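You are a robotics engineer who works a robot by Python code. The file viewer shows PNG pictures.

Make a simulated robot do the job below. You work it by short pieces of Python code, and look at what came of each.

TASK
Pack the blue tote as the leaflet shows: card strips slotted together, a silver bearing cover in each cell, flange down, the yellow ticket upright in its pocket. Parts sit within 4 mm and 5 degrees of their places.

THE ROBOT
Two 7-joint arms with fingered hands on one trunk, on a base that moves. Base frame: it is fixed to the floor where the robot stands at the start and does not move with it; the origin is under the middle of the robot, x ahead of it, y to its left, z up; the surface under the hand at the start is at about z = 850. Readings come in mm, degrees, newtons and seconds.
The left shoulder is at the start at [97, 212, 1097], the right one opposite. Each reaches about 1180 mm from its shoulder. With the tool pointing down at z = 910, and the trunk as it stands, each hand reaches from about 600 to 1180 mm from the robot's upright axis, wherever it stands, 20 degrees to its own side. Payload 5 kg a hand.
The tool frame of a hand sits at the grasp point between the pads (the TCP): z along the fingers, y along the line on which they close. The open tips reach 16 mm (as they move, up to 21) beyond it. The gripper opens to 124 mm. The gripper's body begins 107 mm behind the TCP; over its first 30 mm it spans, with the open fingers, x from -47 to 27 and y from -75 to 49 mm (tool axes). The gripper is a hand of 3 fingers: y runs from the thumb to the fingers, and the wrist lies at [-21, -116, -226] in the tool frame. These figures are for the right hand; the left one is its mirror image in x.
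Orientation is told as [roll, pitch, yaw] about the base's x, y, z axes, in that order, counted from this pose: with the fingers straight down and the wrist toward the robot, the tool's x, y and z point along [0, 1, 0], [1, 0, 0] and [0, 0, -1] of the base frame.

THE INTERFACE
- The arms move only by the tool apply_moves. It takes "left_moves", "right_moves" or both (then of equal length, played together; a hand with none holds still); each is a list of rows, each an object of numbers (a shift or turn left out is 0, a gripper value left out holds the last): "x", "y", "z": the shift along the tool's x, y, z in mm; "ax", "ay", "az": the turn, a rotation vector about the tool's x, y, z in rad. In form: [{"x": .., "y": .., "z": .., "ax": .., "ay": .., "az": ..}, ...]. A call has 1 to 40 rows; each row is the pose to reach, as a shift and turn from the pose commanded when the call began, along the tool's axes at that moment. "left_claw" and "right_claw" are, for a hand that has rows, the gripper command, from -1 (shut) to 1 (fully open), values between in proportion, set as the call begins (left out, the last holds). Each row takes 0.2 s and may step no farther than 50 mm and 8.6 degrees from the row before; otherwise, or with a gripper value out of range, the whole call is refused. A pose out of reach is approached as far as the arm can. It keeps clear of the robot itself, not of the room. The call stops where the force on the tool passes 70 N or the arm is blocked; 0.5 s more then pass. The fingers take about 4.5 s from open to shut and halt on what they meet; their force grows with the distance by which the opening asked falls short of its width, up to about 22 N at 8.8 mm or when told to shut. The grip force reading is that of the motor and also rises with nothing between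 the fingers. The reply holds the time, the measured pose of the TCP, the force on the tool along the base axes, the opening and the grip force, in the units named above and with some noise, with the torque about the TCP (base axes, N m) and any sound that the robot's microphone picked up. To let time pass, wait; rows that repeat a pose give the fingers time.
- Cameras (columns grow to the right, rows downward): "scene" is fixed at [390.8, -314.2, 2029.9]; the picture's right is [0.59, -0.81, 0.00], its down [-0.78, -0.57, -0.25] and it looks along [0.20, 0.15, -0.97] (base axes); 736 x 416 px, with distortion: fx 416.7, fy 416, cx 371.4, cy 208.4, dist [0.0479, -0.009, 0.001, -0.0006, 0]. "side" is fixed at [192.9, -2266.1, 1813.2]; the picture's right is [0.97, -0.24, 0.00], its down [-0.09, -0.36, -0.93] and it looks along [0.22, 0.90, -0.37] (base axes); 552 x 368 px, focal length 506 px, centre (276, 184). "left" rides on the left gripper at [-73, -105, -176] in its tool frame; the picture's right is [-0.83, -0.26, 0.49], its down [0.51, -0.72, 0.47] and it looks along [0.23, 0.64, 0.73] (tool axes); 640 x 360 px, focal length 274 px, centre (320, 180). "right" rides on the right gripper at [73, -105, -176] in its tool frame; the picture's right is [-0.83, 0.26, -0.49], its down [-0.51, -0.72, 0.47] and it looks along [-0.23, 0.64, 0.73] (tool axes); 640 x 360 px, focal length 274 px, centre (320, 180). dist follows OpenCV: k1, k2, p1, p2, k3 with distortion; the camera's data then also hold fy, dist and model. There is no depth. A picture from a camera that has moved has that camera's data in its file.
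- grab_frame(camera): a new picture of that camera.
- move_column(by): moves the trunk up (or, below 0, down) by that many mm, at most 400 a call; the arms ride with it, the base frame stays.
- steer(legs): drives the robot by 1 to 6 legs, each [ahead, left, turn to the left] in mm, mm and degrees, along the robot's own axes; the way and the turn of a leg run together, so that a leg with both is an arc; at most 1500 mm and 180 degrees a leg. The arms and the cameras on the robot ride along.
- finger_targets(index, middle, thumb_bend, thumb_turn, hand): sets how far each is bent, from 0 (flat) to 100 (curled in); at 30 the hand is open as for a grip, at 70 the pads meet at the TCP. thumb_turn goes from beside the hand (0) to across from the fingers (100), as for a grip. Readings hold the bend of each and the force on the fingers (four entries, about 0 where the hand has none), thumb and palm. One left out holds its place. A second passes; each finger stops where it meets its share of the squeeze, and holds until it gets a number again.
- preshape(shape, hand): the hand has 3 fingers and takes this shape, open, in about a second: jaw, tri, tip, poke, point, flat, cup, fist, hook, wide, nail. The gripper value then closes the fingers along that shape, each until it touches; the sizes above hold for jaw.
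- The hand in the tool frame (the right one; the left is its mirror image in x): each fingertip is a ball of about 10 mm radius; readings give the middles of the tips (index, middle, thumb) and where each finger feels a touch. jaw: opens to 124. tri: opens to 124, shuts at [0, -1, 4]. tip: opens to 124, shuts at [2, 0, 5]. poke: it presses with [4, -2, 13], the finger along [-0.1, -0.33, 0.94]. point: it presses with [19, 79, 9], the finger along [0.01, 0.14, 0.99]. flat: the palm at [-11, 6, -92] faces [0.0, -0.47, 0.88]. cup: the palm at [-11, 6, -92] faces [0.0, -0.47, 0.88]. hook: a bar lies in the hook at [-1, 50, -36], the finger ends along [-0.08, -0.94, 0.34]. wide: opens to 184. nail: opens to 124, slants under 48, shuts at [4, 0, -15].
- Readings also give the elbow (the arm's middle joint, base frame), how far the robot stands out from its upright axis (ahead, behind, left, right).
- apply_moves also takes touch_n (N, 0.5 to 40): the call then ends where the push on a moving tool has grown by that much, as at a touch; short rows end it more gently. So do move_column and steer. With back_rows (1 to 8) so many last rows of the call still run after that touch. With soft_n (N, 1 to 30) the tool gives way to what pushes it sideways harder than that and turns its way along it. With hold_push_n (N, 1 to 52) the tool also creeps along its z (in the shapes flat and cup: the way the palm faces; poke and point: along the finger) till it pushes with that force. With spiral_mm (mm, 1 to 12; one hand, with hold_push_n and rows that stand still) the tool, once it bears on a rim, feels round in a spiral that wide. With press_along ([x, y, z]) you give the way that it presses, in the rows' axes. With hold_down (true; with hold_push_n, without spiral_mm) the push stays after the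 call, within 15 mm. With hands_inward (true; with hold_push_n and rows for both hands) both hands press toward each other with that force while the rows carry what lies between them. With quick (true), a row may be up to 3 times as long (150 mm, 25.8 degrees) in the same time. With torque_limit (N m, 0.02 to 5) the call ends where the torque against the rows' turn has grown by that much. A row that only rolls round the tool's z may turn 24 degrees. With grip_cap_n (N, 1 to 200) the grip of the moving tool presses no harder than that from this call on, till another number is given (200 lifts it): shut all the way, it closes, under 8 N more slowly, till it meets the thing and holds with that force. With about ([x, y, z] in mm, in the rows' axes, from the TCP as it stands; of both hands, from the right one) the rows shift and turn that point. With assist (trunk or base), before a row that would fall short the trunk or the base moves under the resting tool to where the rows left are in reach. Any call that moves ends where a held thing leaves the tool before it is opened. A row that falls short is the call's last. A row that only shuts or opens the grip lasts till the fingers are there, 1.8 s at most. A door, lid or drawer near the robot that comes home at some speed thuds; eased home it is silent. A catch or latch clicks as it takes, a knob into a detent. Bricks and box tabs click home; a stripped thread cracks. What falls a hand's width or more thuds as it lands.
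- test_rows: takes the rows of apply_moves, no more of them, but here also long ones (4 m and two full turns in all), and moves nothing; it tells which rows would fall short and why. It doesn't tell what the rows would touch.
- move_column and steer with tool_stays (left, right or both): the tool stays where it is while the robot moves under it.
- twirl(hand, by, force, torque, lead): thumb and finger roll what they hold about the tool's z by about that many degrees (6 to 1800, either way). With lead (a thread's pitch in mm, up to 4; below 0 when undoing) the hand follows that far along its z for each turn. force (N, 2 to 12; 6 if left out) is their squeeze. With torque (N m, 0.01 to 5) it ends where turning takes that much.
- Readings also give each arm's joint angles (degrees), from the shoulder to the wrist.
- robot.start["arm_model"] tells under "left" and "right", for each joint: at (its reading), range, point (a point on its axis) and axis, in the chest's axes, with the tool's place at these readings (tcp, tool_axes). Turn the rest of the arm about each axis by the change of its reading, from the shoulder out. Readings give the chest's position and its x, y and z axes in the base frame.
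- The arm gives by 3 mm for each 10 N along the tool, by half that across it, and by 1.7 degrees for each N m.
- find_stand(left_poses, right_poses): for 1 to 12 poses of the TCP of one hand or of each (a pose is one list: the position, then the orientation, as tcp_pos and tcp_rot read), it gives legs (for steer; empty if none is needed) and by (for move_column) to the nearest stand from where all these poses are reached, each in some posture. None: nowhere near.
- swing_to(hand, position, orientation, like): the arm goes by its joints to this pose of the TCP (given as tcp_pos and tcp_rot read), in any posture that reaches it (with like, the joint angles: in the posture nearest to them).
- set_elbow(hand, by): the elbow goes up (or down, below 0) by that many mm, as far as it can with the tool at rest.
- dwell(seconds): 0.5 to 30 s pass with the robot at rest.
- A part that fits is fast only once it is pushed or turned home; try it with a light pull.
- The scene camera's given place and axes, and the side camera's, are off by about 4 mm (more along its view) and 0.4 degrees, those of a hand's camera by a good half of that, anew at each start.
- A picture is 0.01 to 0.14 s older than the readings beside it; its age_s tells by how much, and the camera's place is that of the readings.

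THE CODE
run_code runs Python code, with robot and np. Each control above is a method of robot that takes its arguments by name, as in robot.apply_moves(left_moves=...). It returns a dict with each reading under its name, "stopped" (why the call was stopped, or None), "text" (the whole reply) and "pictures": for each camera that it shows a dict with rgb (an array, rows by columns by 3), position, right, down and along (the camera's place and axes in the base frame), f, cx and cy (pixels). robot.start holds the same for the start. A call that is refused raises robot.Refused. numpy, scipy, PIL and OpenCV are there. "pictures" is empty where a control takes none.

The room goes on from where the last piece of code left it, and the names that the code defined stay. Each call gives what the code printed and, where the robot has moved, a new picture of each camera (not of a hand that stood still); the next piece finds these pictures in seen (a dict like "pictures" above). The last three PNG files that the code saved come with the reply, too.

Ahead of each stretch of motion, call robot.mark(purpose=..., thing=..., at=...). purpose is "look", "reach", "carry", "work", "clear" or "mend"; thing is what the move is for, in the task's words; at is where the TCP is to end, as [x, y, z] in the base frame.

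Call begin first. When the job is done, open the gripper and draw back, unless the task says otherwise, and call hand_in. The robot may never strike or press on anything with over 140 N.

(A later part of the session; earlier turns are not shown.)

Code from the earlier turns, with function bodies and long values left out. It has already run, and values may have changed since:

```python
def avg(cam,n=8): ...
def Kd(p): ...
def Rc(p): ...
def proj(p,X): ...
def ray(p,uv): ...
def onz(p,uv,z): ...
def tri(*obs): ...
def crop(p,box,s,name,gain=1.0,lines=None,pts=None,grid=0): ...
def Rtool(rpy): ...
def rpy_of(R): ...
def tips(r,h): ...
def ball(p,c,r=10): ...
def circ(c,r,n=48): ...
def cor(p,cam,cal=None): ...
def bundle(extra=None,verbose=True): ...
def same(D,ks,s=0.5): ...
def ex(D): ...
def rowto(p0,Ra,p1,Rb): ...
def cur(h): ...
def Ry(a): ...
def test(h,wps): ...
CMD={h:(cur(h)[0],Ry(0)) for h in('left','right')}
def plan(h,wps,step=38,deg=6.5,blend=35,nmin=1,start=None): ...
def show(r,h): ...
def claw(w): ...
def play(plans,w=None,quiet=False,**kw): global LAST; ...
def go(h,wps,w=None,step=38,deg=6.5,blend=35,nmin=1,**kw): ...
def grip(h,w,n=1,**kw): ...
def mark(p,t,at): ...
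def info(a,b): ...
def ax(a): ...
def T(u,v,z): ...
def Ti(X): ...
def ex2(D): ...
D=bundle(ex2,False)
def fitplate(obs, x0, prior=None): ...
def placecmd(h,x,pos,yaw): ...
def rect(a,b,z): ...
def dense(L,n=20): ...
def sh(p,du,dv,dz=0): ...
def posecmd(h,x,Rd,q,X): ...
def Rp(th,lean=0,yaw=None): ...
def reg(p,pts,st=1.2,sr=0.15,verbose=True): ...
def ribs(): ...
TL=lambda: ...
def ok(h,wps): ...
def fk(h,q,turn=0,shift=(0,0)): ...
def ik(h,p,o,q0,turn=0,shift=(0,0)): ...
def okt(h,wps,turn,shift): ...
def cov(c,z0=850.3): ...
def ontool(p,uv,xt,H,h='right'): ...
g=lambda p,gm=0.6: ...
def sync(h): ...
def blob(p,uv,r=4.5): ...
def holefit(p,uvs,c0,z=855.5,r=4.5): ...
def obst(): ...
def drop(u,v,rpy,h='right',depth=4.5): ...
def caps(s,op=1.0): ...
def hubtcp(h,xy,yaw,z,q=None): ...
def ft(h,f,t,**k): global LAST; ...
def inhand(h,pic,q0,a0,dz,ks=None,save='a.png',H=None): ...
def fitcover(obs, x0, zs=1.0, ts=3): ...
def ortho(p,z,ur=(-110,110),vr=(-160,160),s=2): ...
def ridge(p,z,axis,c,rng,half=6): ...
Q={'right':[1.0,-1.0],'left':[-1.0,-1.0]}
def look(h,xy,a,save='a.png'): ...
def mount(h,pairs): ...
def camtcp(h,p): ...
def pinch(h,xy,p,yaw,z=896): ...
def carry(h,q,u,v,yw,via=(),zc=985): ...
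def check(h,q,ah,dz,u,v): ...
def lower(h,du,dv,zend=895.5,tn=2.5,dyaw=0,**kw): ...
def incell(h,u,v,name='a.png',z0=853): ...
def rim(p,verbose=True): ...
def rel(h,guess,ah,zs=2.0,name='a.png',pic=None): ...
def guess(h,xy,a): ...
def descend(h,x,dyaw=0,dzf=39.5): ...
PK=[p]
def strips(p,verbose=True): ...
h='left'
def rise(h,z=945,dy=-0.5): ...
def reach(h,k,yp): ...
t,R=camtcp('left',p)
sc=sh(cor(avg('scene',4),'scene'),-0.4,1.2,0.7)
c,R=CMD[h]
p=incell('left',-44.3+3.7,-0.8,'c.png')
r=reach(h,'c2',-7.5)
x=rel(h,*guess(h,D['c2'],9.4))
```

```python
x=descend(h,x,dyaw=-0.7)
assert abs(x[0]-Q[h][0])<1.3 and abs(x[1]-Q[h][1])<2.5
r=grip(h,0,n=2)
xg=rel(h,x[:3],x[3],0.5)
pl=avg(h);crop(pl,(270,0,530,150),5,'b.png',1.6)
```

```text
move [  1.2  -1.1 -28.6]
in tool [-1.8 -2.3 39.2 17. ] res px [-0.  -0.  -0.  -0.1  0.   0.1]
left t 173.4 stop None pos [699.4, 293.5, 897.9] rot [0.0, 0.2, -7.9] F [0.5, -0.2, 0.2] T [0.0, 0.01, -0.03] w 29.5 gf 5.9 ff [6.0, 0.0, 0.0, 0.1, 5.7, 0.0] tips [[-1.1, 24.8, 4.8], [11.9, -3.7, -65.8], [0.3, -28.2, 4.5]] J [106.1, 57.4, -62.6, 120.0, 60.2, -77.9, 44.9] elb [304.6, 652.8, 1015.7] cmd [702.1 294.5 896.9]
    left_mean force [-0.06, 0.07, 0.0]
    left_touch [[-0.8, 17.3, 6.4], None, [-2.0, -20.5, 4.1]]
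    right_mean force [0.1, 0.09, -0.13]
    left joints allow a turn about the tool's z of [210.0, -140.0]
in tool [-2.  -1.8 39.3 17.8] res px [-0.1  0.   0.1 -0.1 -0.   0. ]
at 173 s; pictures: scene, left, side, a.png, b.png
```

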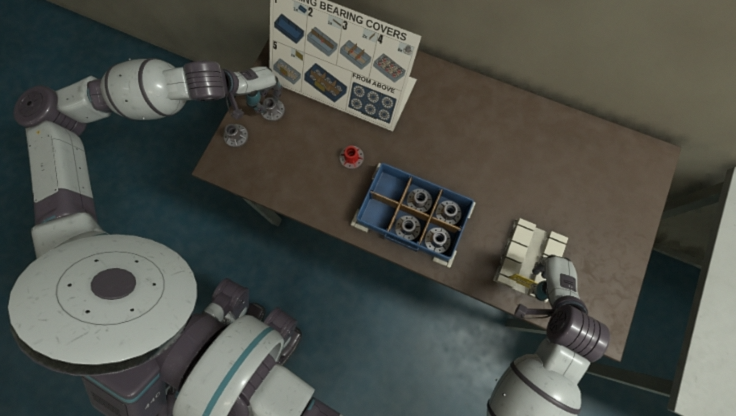

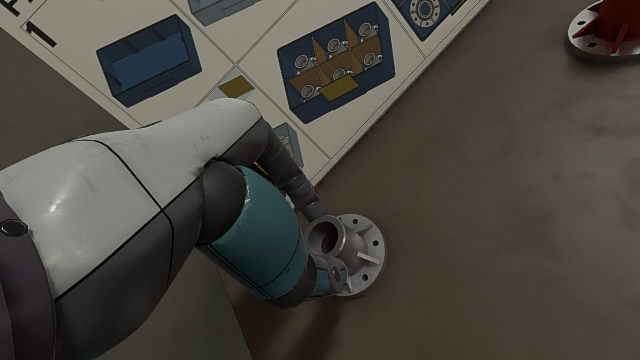

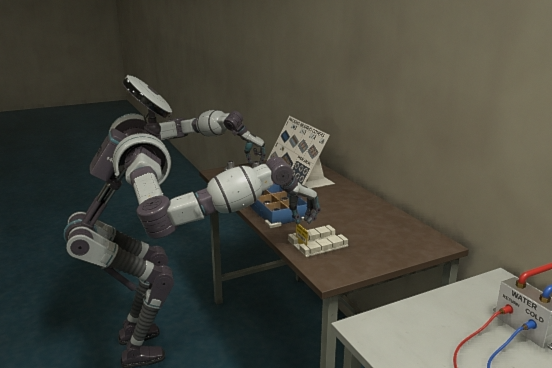

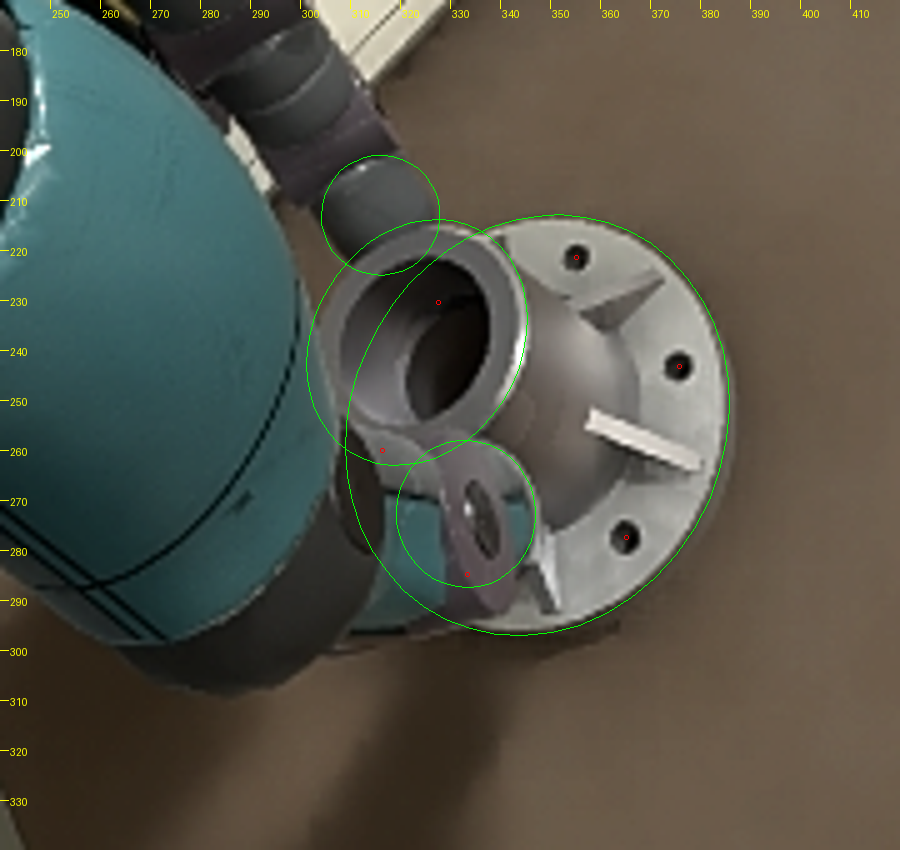

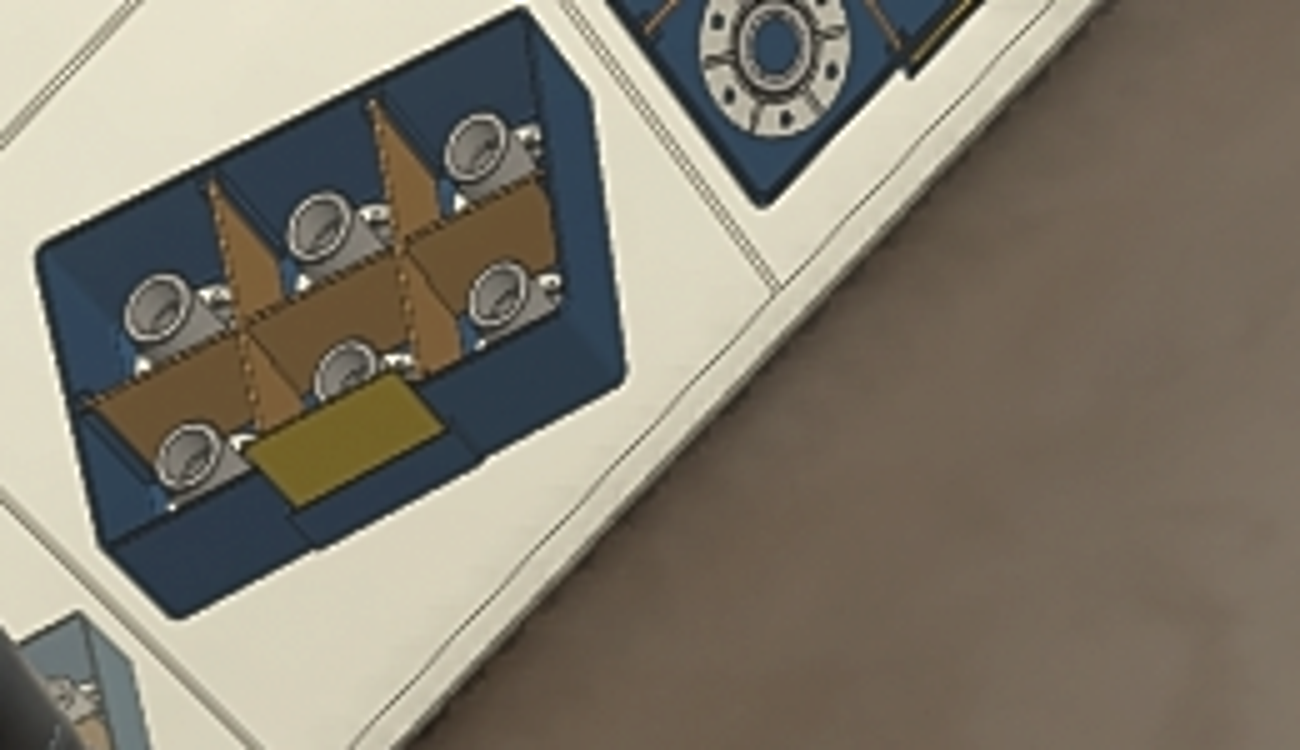

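```python
yw=-35
r=carry('left',xg[:2],44.3+0.9,92-1.2,yw)
x=rel('left',xg[:3],xg[3],0.7,name='b.png')
p=check('left',x[:2],x[3],x[2],44.3,92);o=rim(p);s=strips(p);PK.append(p)
```

```text
left t 177.8 stop None pos [709.3, -148.5, 964.2] rot [-0.1, 0.1, -34.7] F [-0.2, 0.2, -1.6] T [0.02, 0.0, 0.03] w 30.7 gf 5.4 ff [5.7, 0.0, 0.0, 0.0, 5.6, 0.1] tips [[-2.2, 23.3, 4.8], [12.5, -2.4, -69.8], [0.3, -28.2, 4.5]] J [118.5, 10.5, -70.4, 101.4, 59.7, -83.4, 45.2] elb [536.9, 346.8, 1045.5] cmd [ 709.1 -148.1  965. ]
    left_touch [[0.8, 16.5, 5.6], None, [-2.6, -21.0, 3.8]]
    left joints allow a turn about the tool's z of [190.0, -150.0]
in tool [-1.8 -2.1 39.4 17.8] res px [-0.   0.1  0.  -0.2  0.   0.1]
holes [ 707.6 -149.5] 43.3 res [-0.   0.1  0.1 -0.1 -0.   0. ]
flange at [ 49.   90.1 924.8] err [ 4.7 -1.9] angle err 0.8768222254889508
far n 30 range -125.0 49.0 outward offset 2.9 slope deg -0.13
near n 39 range -125.0 103.0 outward offset -3.3 slope deg 0.63
left n 11 range -10.0 55.0 outward offset -1.8 slope deg 0.11
right n 31 range -75.0 75.0 outward offset 0.9 slope deg 0.07
long 35 offset 2.6 [2.8 2.8 2.7 2.6 2.7 2.6 2.7 2.7 2.6 2.6 2.7 2.6 2.6 2.6 2.6 2.7 2.6 2.5 2.4 2.8 2.5 2.6 2.9 2.5 2.5 2.4 2.4 2.4 2.3 2.4 2.4 2.5 2.4 2.4 2.5]
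sR 26 offset -1.6 [-1.5 -1.6 -1.8 -1.7 -1.6 -1.6 -1.6 -1.5 -1.5 -1.4 -1.4 -1.4 -1.9 -1.9 -1.9 -1.8 -1.8 -1.7 -1.6 -1.7 -1.7 -1.5 -1.6 -1.9 -1.9 -1.8]
sL 24 offset -1.4 [-1.5 -1.5 -1.5 -1.6 -1.4 -1.6 -1.3 -1.4 -1.4 -1.4 -1.3 -1.5 -1.5 -1.4 -1.4 -1.4 -1.4 -1.2 -1.3 -1.3 -1.5 -1.4 -1.2 -1.1]
at 178 s; pictures: scene, left, side, b.png, a.png
```

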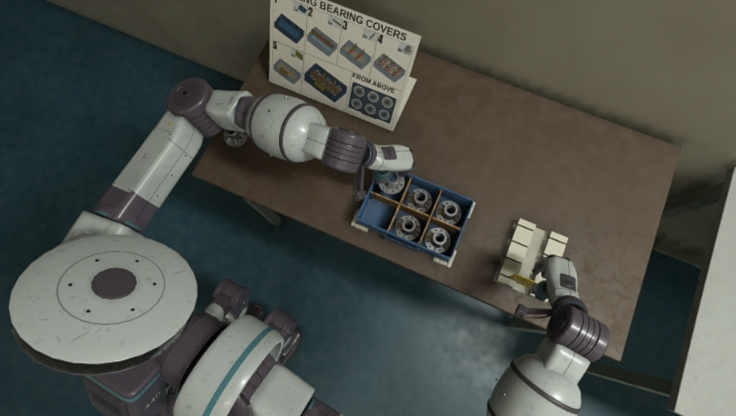

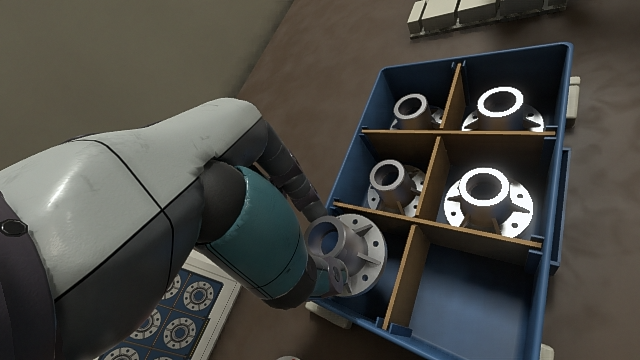

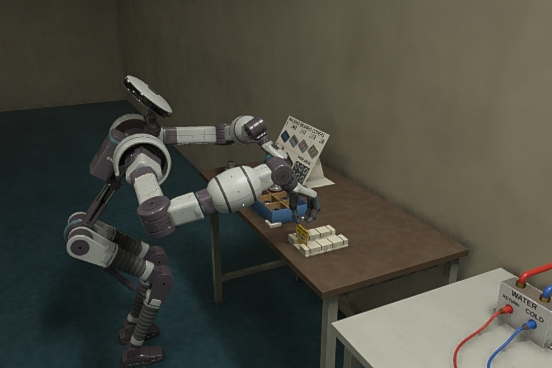

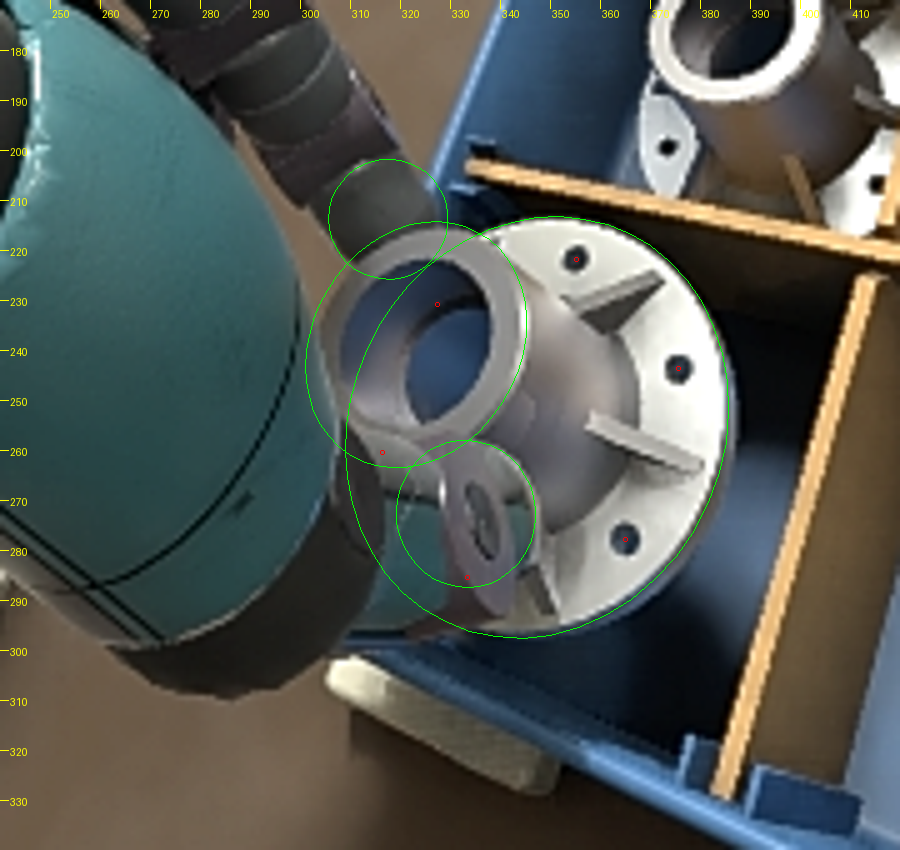

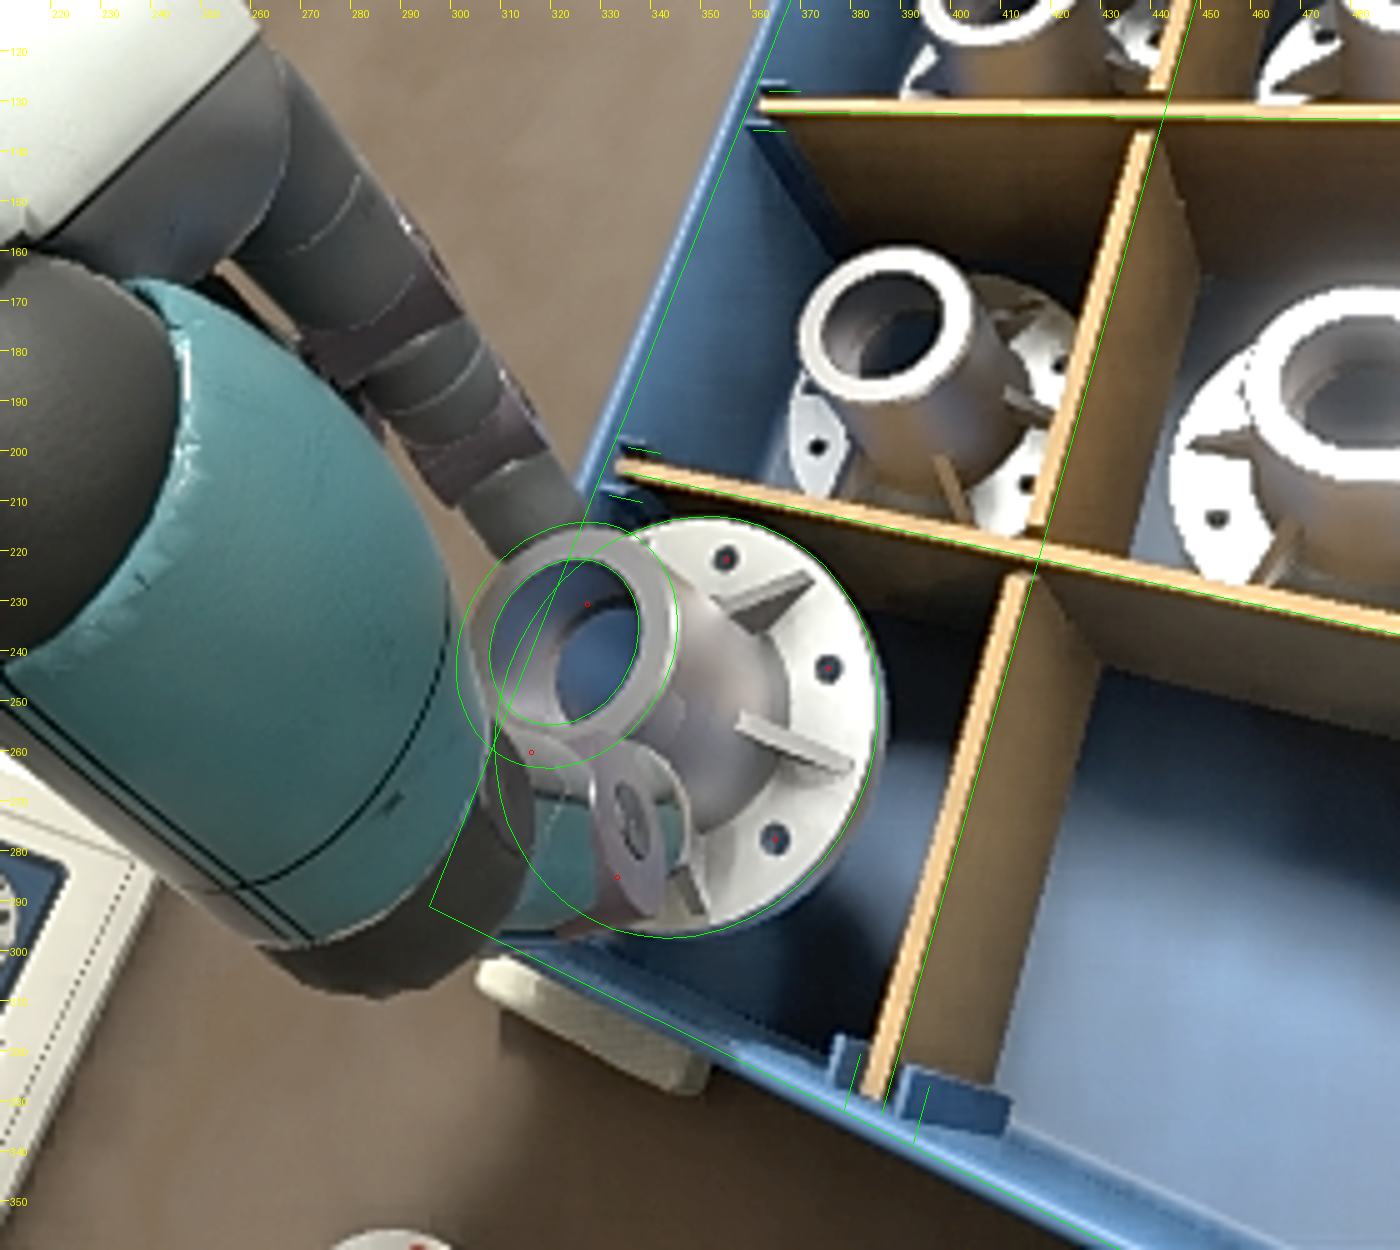

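```python
r=lower('left',-1.2,-0.5,zend=896.5,dyaw=0)
p=incell('left',44.3+3.3,90);o=rim(p);s=strips(p);PK.append(p)
t,R=camtcp('left',p);print(Ti(t+R@x[:3]))
```

```text
left t 181.5 stop stopped in row 15 (left hand): the force on the tool changed by as much as was asked; the commanded pose now lies on the row's line, as far along as the tool got pos [709.2, -149.6, 901.4] rot [-0.2, 0.0, -34.7] F [0.6, -0.4, -0.3] T [0.01, -0.05, -0.03] w 31.4 gf 4.8 ff [5.9, 0.0, 0.1, 0.0, 5.7, 0.1] tips [[-2.2, 23.3, 4.8], [12.5, -2.4, -69.8], [0.3, -28.2, 4.5]] J [114.2, 11.4, -73.6, 102.6, 55.0, -80.1, 46.1] elb [530.5, 353.8, 1011.6] cmd [ 709.2 -149.6  901.4]
    left_touch [[-0.6, 15.5, 5.8], None, [-2.0, -20.8, 4.0]]
    left joints allow a turn about the tool's z of [200.0, -140.0]
    stopped in row 15 (left hand) the force on the tool changed by as much as was asked; the commanded pose now lies on the row's line, as far along as the tool got
far n 27 range -125.0 31.0 outward offset 3.3 slope deg -0.15
near n 34 range -95.0 103.0 outward offset -2.6 slope deg 0.59
left n 7 range -15.0 15.0 outward offset -0.1 slope deg 0.12
right n 10 range 30.0 75.0 outward offset 0.5 slope deg 0.4
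long 37 offset 2.4 [2.6 2.7 2.8 2.7 2.8 2.5 2.7 2.8 2.5 2.6 2.6 2.6 2.5 2.5 2.5 2.4 2.3 2.3 2.4 2.4 2.3 2.3 2.3 2.4 2.2 2.2 2.1 2.2 2.2 2.1 2.1 2.1 2.1 2.  2.  2.  2.1]
sR 28 offset -0.5 [-0.6 -1.  -0.4 -0.6 -0.5 -0.4 -0.5 -0.4 -0.5 -0.5 -1.  -0.4 -0.4 -0.5 -0.5 -0.6 -0.2 -0.7 -0.2 -0.7 -0.2 -0.7 -0.3 -0.6 -0.2 -0.5 -0.8 -0.3]
sL 23 offset 0.2 [-0.2 -0.  -0.   0.  -0.1 -0.   0.1  0.2  0.2  0.1  0.2  0.1  0.   0.1  0.2  0.3  0.2  0.3  0.2  0.3  0.4  0.3  0.3]
[ 47.7  91.3 861.7]
at 182 s; pictures: scene, left, side, a.png
```

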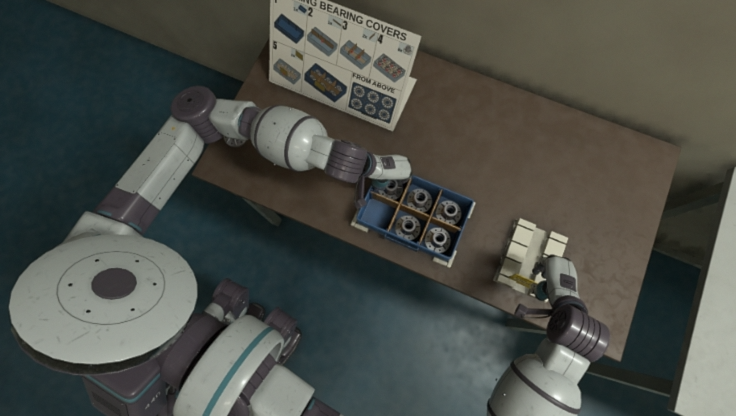

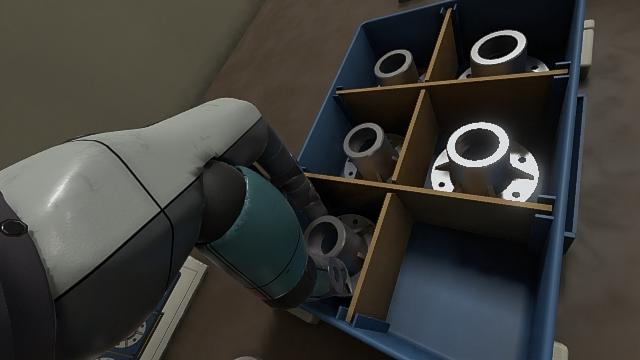

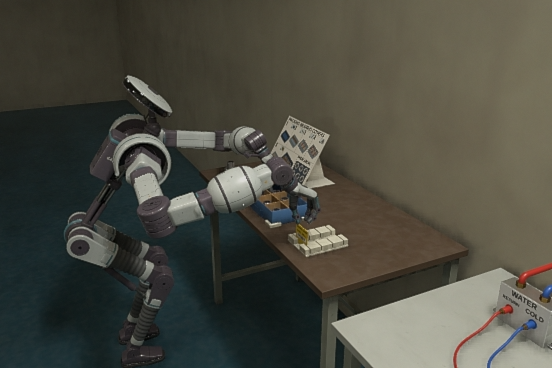

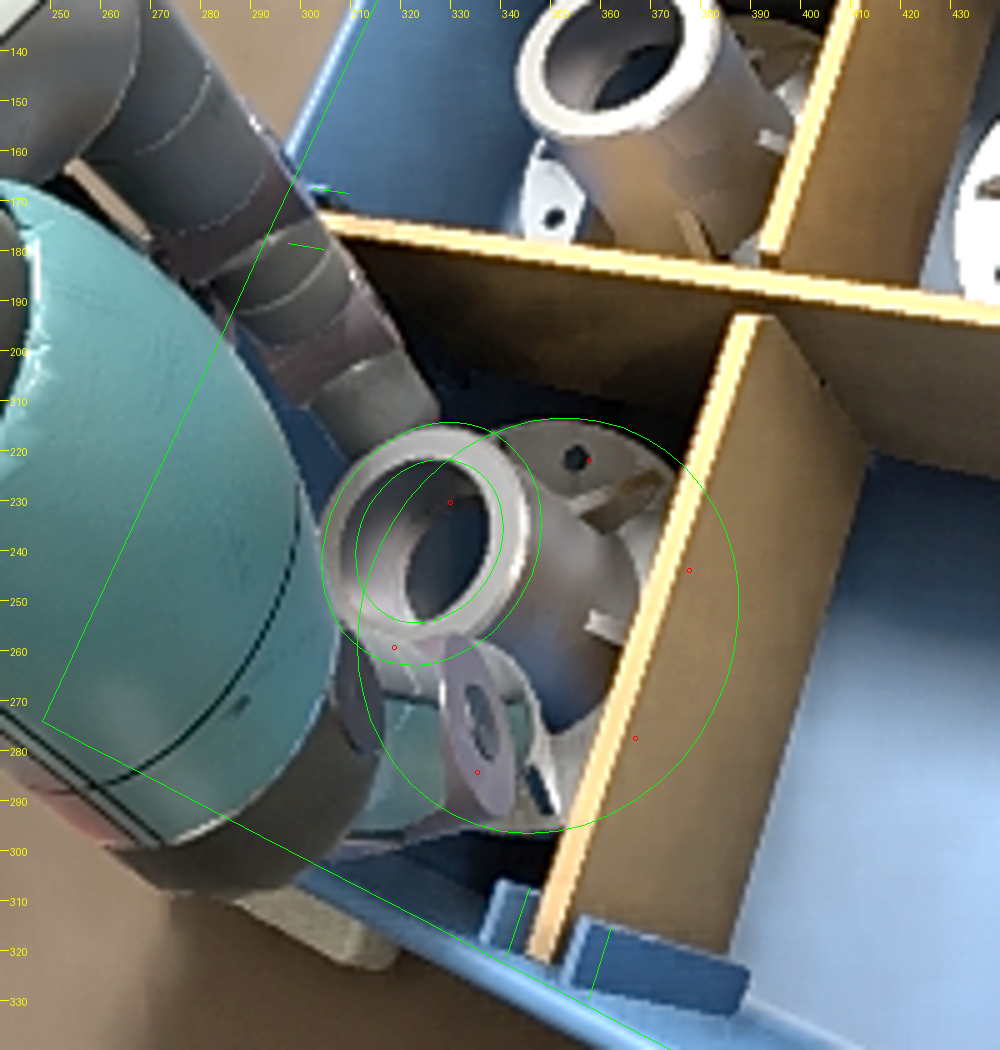

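```python
c,R=CMD[h]
mark('clear','silver bearing cover',[c[0],c[1],945])
r=grip(h,41)
assert np.linalg.norm(r['left_wrist_force'])<5
r=rise(h,dy=-0.7);print(r['stopped'],r['left_finger forces'],r['left_wrist_force'])
p=incell('left',44.3+2.8,92-.5,'c.png');PK.append(p)
r=reach(h,'c1',-59.4)
x=rel(h,*guess(h,D['c1'],17.3))
```

```text
left t 182.9 stop None pos [707.6, -149.6, 902.2] rot [-0.2, 0.0, -34.7] F [-1.0, 1.6, -0.4] T [-0.07, 0.0, -0.01] w 39.6 gf 0.1 ff [2.9, 0.1, 0.0, 0.0, 0.0, 0.0] tips [[-1.0, 27.6, 5.0], [12.2, -3.5, -62.9], [0.1, -31.2, 4.0]] J [114.2, 11.5, -73.6, 102.7, 55.0, -80.1, 46.1] elb [530.5, 353.8, 1011.6] cmd [ 709.2 -149.6  901.4]
    left_mean force [-0.31, 0.42, -0.3]
    left_touch [[-4.0, 49.4, -16.2], None, None]
    right_mean force [-0.17, 0.02, 0.22]
    left joints allow a turn about the tool's z of [200.0, -140.0]
None [0.1, 0.1, 0.0, 0.0, 0.0, 0.0] [0.2, -0.4, -0.2]
left t 188.3 stop None pos [568.2, 330.4, 926.2] rot [0.2, 0.2, -59.2] F [-0.6, 0.4, -0.5] T [-0.01, -0.02, -0.03] w 47.4 gf 0.0 ff [0.0, 0.1, 0.0, 0.1, 0.0, 0.1] tips [[-0.2, 33.5, 5.7], [11.8, -4.0, -56.8], [-0.2, -34.7, 4.1]] J [98.8, 72.2, -51.1, 123.7, 100.8, -69.9, -17.1] elb [189.7, 701.0, 1037.8] cmd [568.7 329.  925.5]
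    left joints allow a turn about the tool's z of [170.0, -170.0]
in tool [-4.8  3.6 68.5 16.7] res px [ 0.  -0.1 -0.1 -0.   0.1  0.1]
at 188 s; pictures: scene, left, side, c.png, a.png
```

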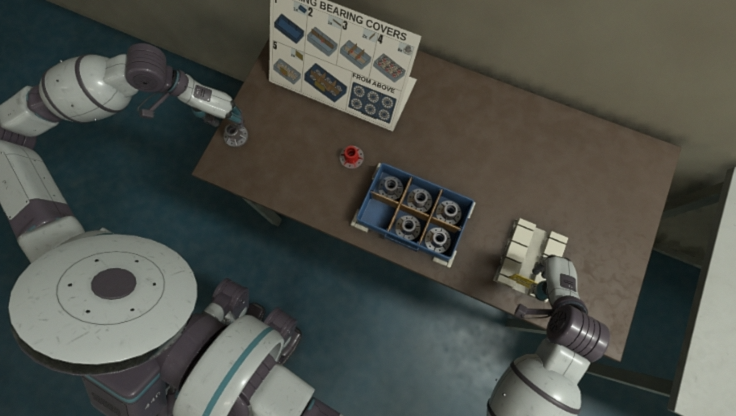

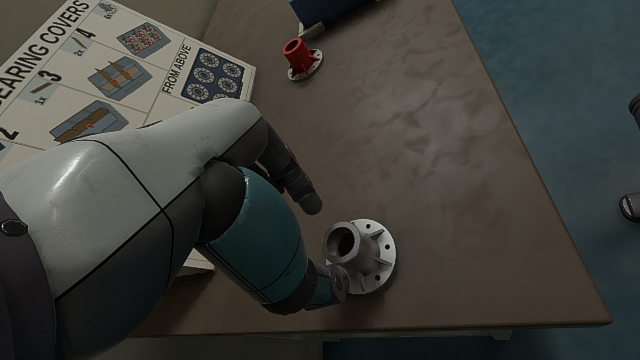

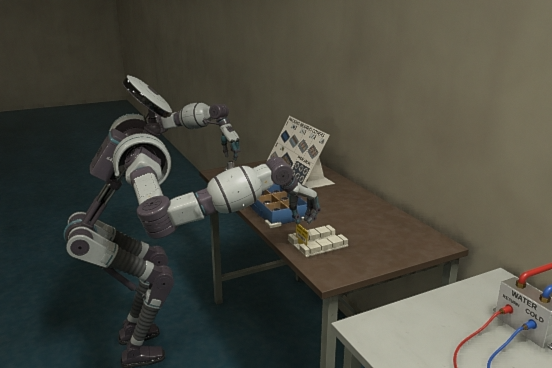

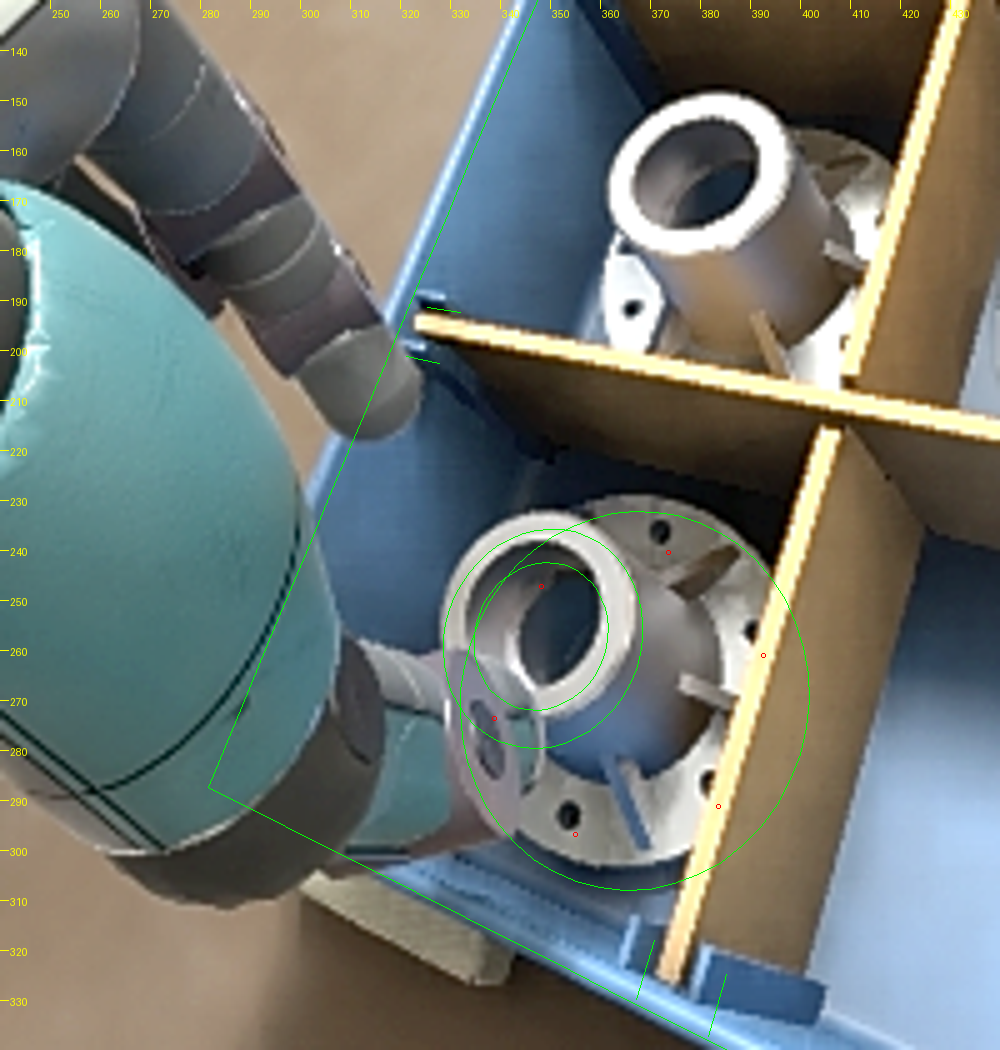

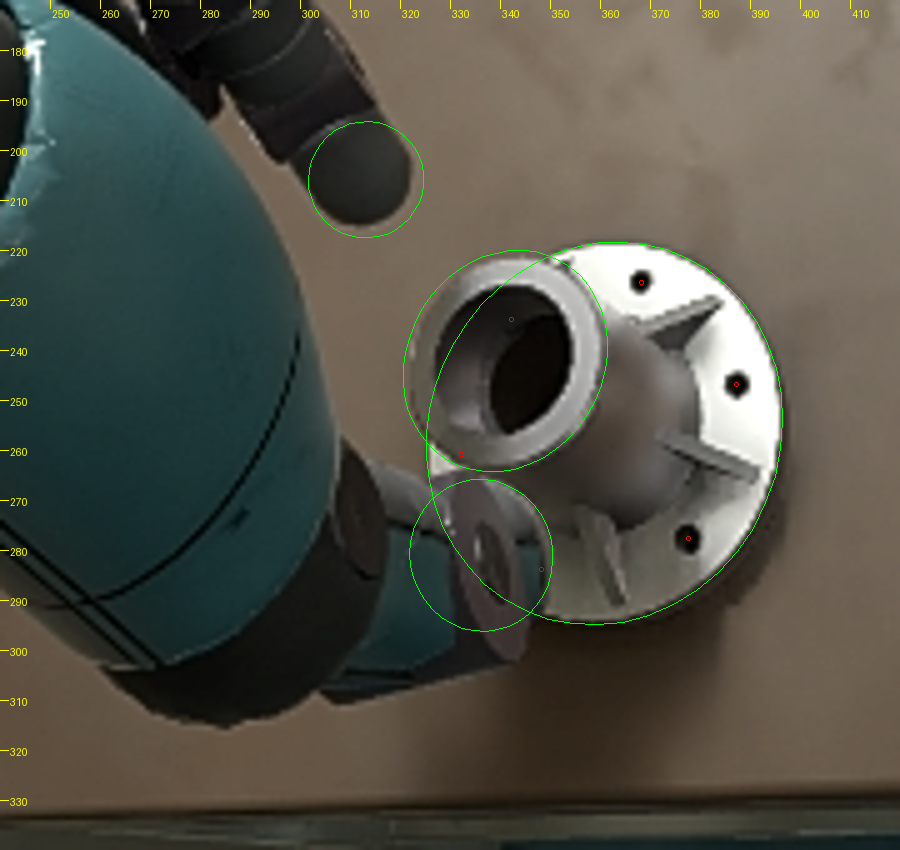

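```python
Q['left']=[-0.5,-1.5]
x=descend(h,x)
assert abs(x[0]-Q[h][0])<1.5 and abs(x[1]-Q[h][1])<2.5
r=grip(h,0,n=2)
xg=rel(h,x[:3],x[3],0.5)
p=PK[-1];o=rim(p);s=strips(p)
for z in (858.2,861.2):
    xy,a=holefit(p,np.array([[372,236],[354,293]]),T(47,89,z),z,4);print(Ti(np.r_[xy,0]))
```

```text
move [ -1.1  -6.6 -29. ]
in tool [-0.5 -3.8 39.4 16.5] res px [ 0.  0. -0. -0.  0.  0.]
left t 191.4 stop None pos [567.0, 323.1, 897.7] rot [0.2, 0.2, -59.2] F [-0.2, 1.0, -0.2] T [0.0, -0.01, -0.01] w 33.9 gf 5.1 ff [5.0, 0.1, 0.0, 0.1, 5.0, 0.0] tips [[-2.0, 22.1, 4.5], [12.0, -5.1, -66.8], [0.2, -29.8, 2.6]] J [96.2, 72.0, -52.1, 124.6, 98.1, -67.3, -17.0] elb [186.2, 702.5, 1025.6] cmd [567.6 322.4 896.5]
    left_mean force [0.22, 0.07, 0.31]
    left_touch [[-0.2, 15.8, 4.7], None, [-2.0, -20.5, 2.7]]
    right_mean force [0.01, -0.08, -0.13]
    left joints allow a turn about the tool's z of [170.0, -160.0]
in tool [-0.8 -1.8 39.5 17.9] res px [-0.   0.1  0.  -0.1  0.  -0. ]
far n 30 range -125.0 79.0 outward offset 3.2 slope deg -0.01
near n 39 range -125.0 103.0 outward offset -3.1 slope deg 0.54
left n 12 range -10.0 45.0 outward offset -2.6 slope deg 0.01
right n 31 range -75.0 75.0 outward offset 2.2 slope deg 0.35
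long 37 offset 2.5 [2.6 2.5 2.6 2.6 2.7 2.5 2.6 2.6 2.6 2.5 2.4 2.1 2.4 2.6 2.5 2.5 2.5 2.5 2.3 2.3 2.3 2.5 2.5 2.6 3.  2.3 2.5 2.5 2.4 2.3 2.5 2.4 2.3 2.4 2.3 2.4 2.3]
sR 28 offset -2.8 [-2.5 -3.1 -2.6 -2.6 -2.5 -2.4 -2.5 -2.6 -2.7 -2.8 -2.9 -2.8 -2.8 -2.5 -2.9 -2.9 -3.  -3.  -2.8 -2.8 -2.9 -2.6 -2.7 -2.8 -2.9 -2.9 -3.  -3.1]
sL 24 offset -2.3 [-2.3 -2.  -2.3 -2.3 -2.3 -2.3 -2.3 -2.2 -2.4 -2.3 -2.2 -2.3 -2.3 -2.3 -2.3 -2.3 -2.1 -2.1 -2.2 -2.4 -2.3 -2.4 -2.4 -2.1]
holes [ 708.8 -151.1] 43.0 res [-0.1  0.4  0.1 -0.4]
[49.8 88.3  0. ]
holes [ 707.4 -151.1] 43.0 res [-0.   0.1  0.  -0.1]
[48.4 88.6  0. ]
at 191 s; pictures: scene, left, side, a.png
```

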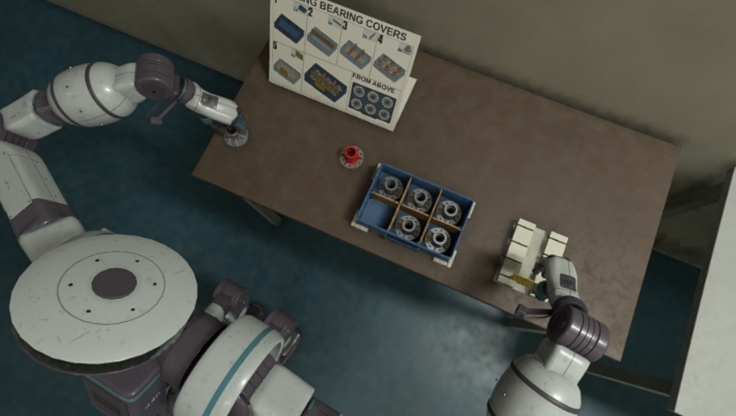

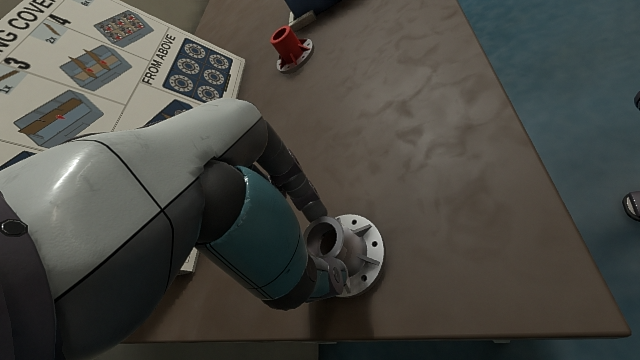

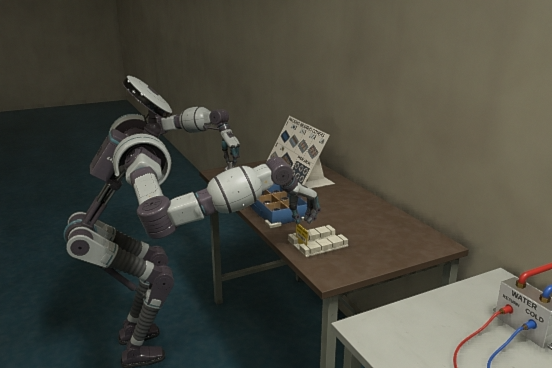

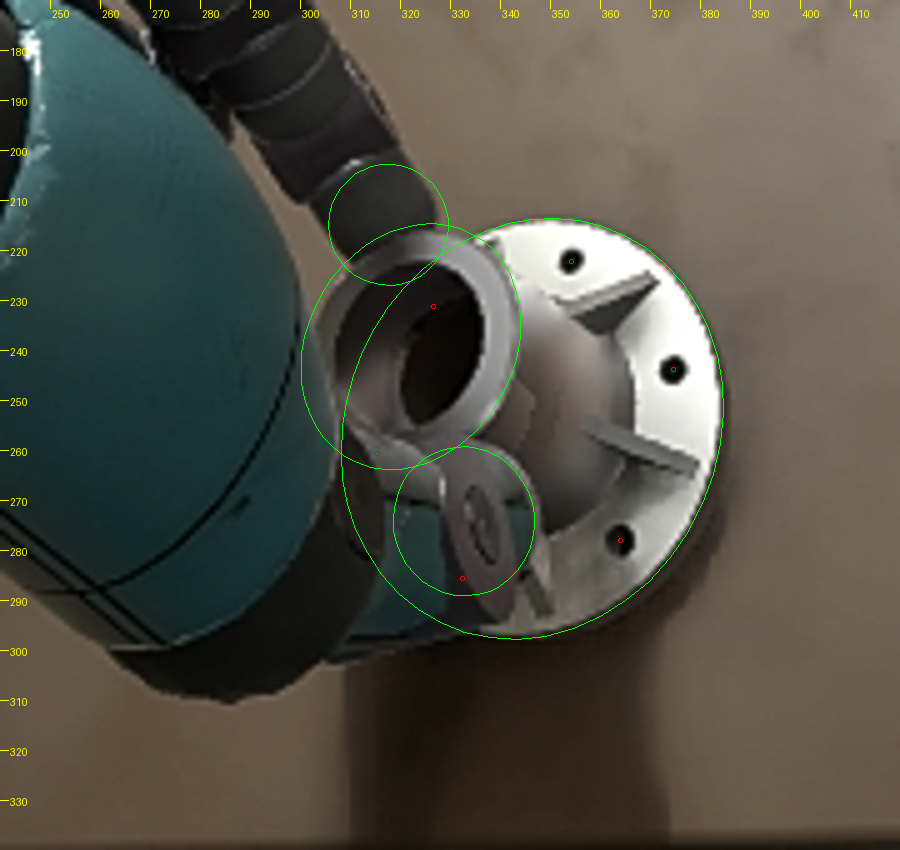

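```python
yw=-35.2
r=carry('left',xg[:2],-44.3+3.2,92-1.4,yw)
x=rel('left',xg[:3],xg[3],0.7,name='b.png')
p=check('left',x[:2],x[3],x[2],-44.3,92);o=rim(p);s=strips(p);PK.append(p)
```

```text
left t 196.3 stop None pos [621.6, -170.7, 965.9] rot [0.1, 0.1, -35.4] F [0.6, -0.3, -1.8] T [0.01, 0.01, 0.02] w 33.8 gf 5.4 ff [5.0, 0.0, 0.0, 0.0, 5.0, 0.1] tips [[-2.0, 22.1, 4.5], [12.3, -3.7, -68.5], [-0.1, -29.7, 3.7]] J [119.2, 9.3, -71.8, 111.6, 58.9, -88.0, 55.2] elb [541.0, 337.4, 1052.2] cmd [ 622.  -169.5  964.8]
    left_touch [[-0.8, 16.4, 4.3], None, [-2.2, -20.4, 2.9]]
    left joints allow a turn about the tool's z of [210.0, -140.0]
in tool [-1.2 -1.8 39.  17.8] res px [-0.1 -0.1 -0.  -0.1  0.1  0.2]
holes [ 621.8 -167.9] 42.5 res [ 0.1 -0.   0.  -0.  -0.1  0.1]
flange at [-38.8  90.5 925.4] err [ 5.5 -1.5] angle err 0.11608627972314167
left n 8 range -75.0 -35.0 outward offset -0.5 slope deg 0.39
right n 30 range -75.0 75.0 outward offset 0.7 slope deg 0.25
long 26 offset 4.3 [ 4.2  4.3  4.4  4.3  4.4  4.4  4.4  4.4  4.3  4.2  4.2  4.3  4.3  4.3  4.2  4.2  4.4  4.3  4.4  4.2  4.3  4.4  4.4  4.5  4.5 -3.7]
sR 24 offset -1.1 [-1.  -1.  -1.  -1.  -1.  -1.  -1.  -1.1 -1.6 -1.1 -1.1 -1.1 -1.1 -1.1 -1.3 -1.3 -1.2 -1.2 -1.2 -1.4 -1.3 -1.3 -1.3 -1.4]
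sL 16 offset -0.5 [-0.7 -0.5 -0.6 -0.6 -0.5 -0.4 -0.5 -0.3 -0.4 -0.5 -0.6 -0.7 -0.5 -0.4 -0.5  0.8]
at 196 s; pictures: scene, left, side, b.png, a.png
```

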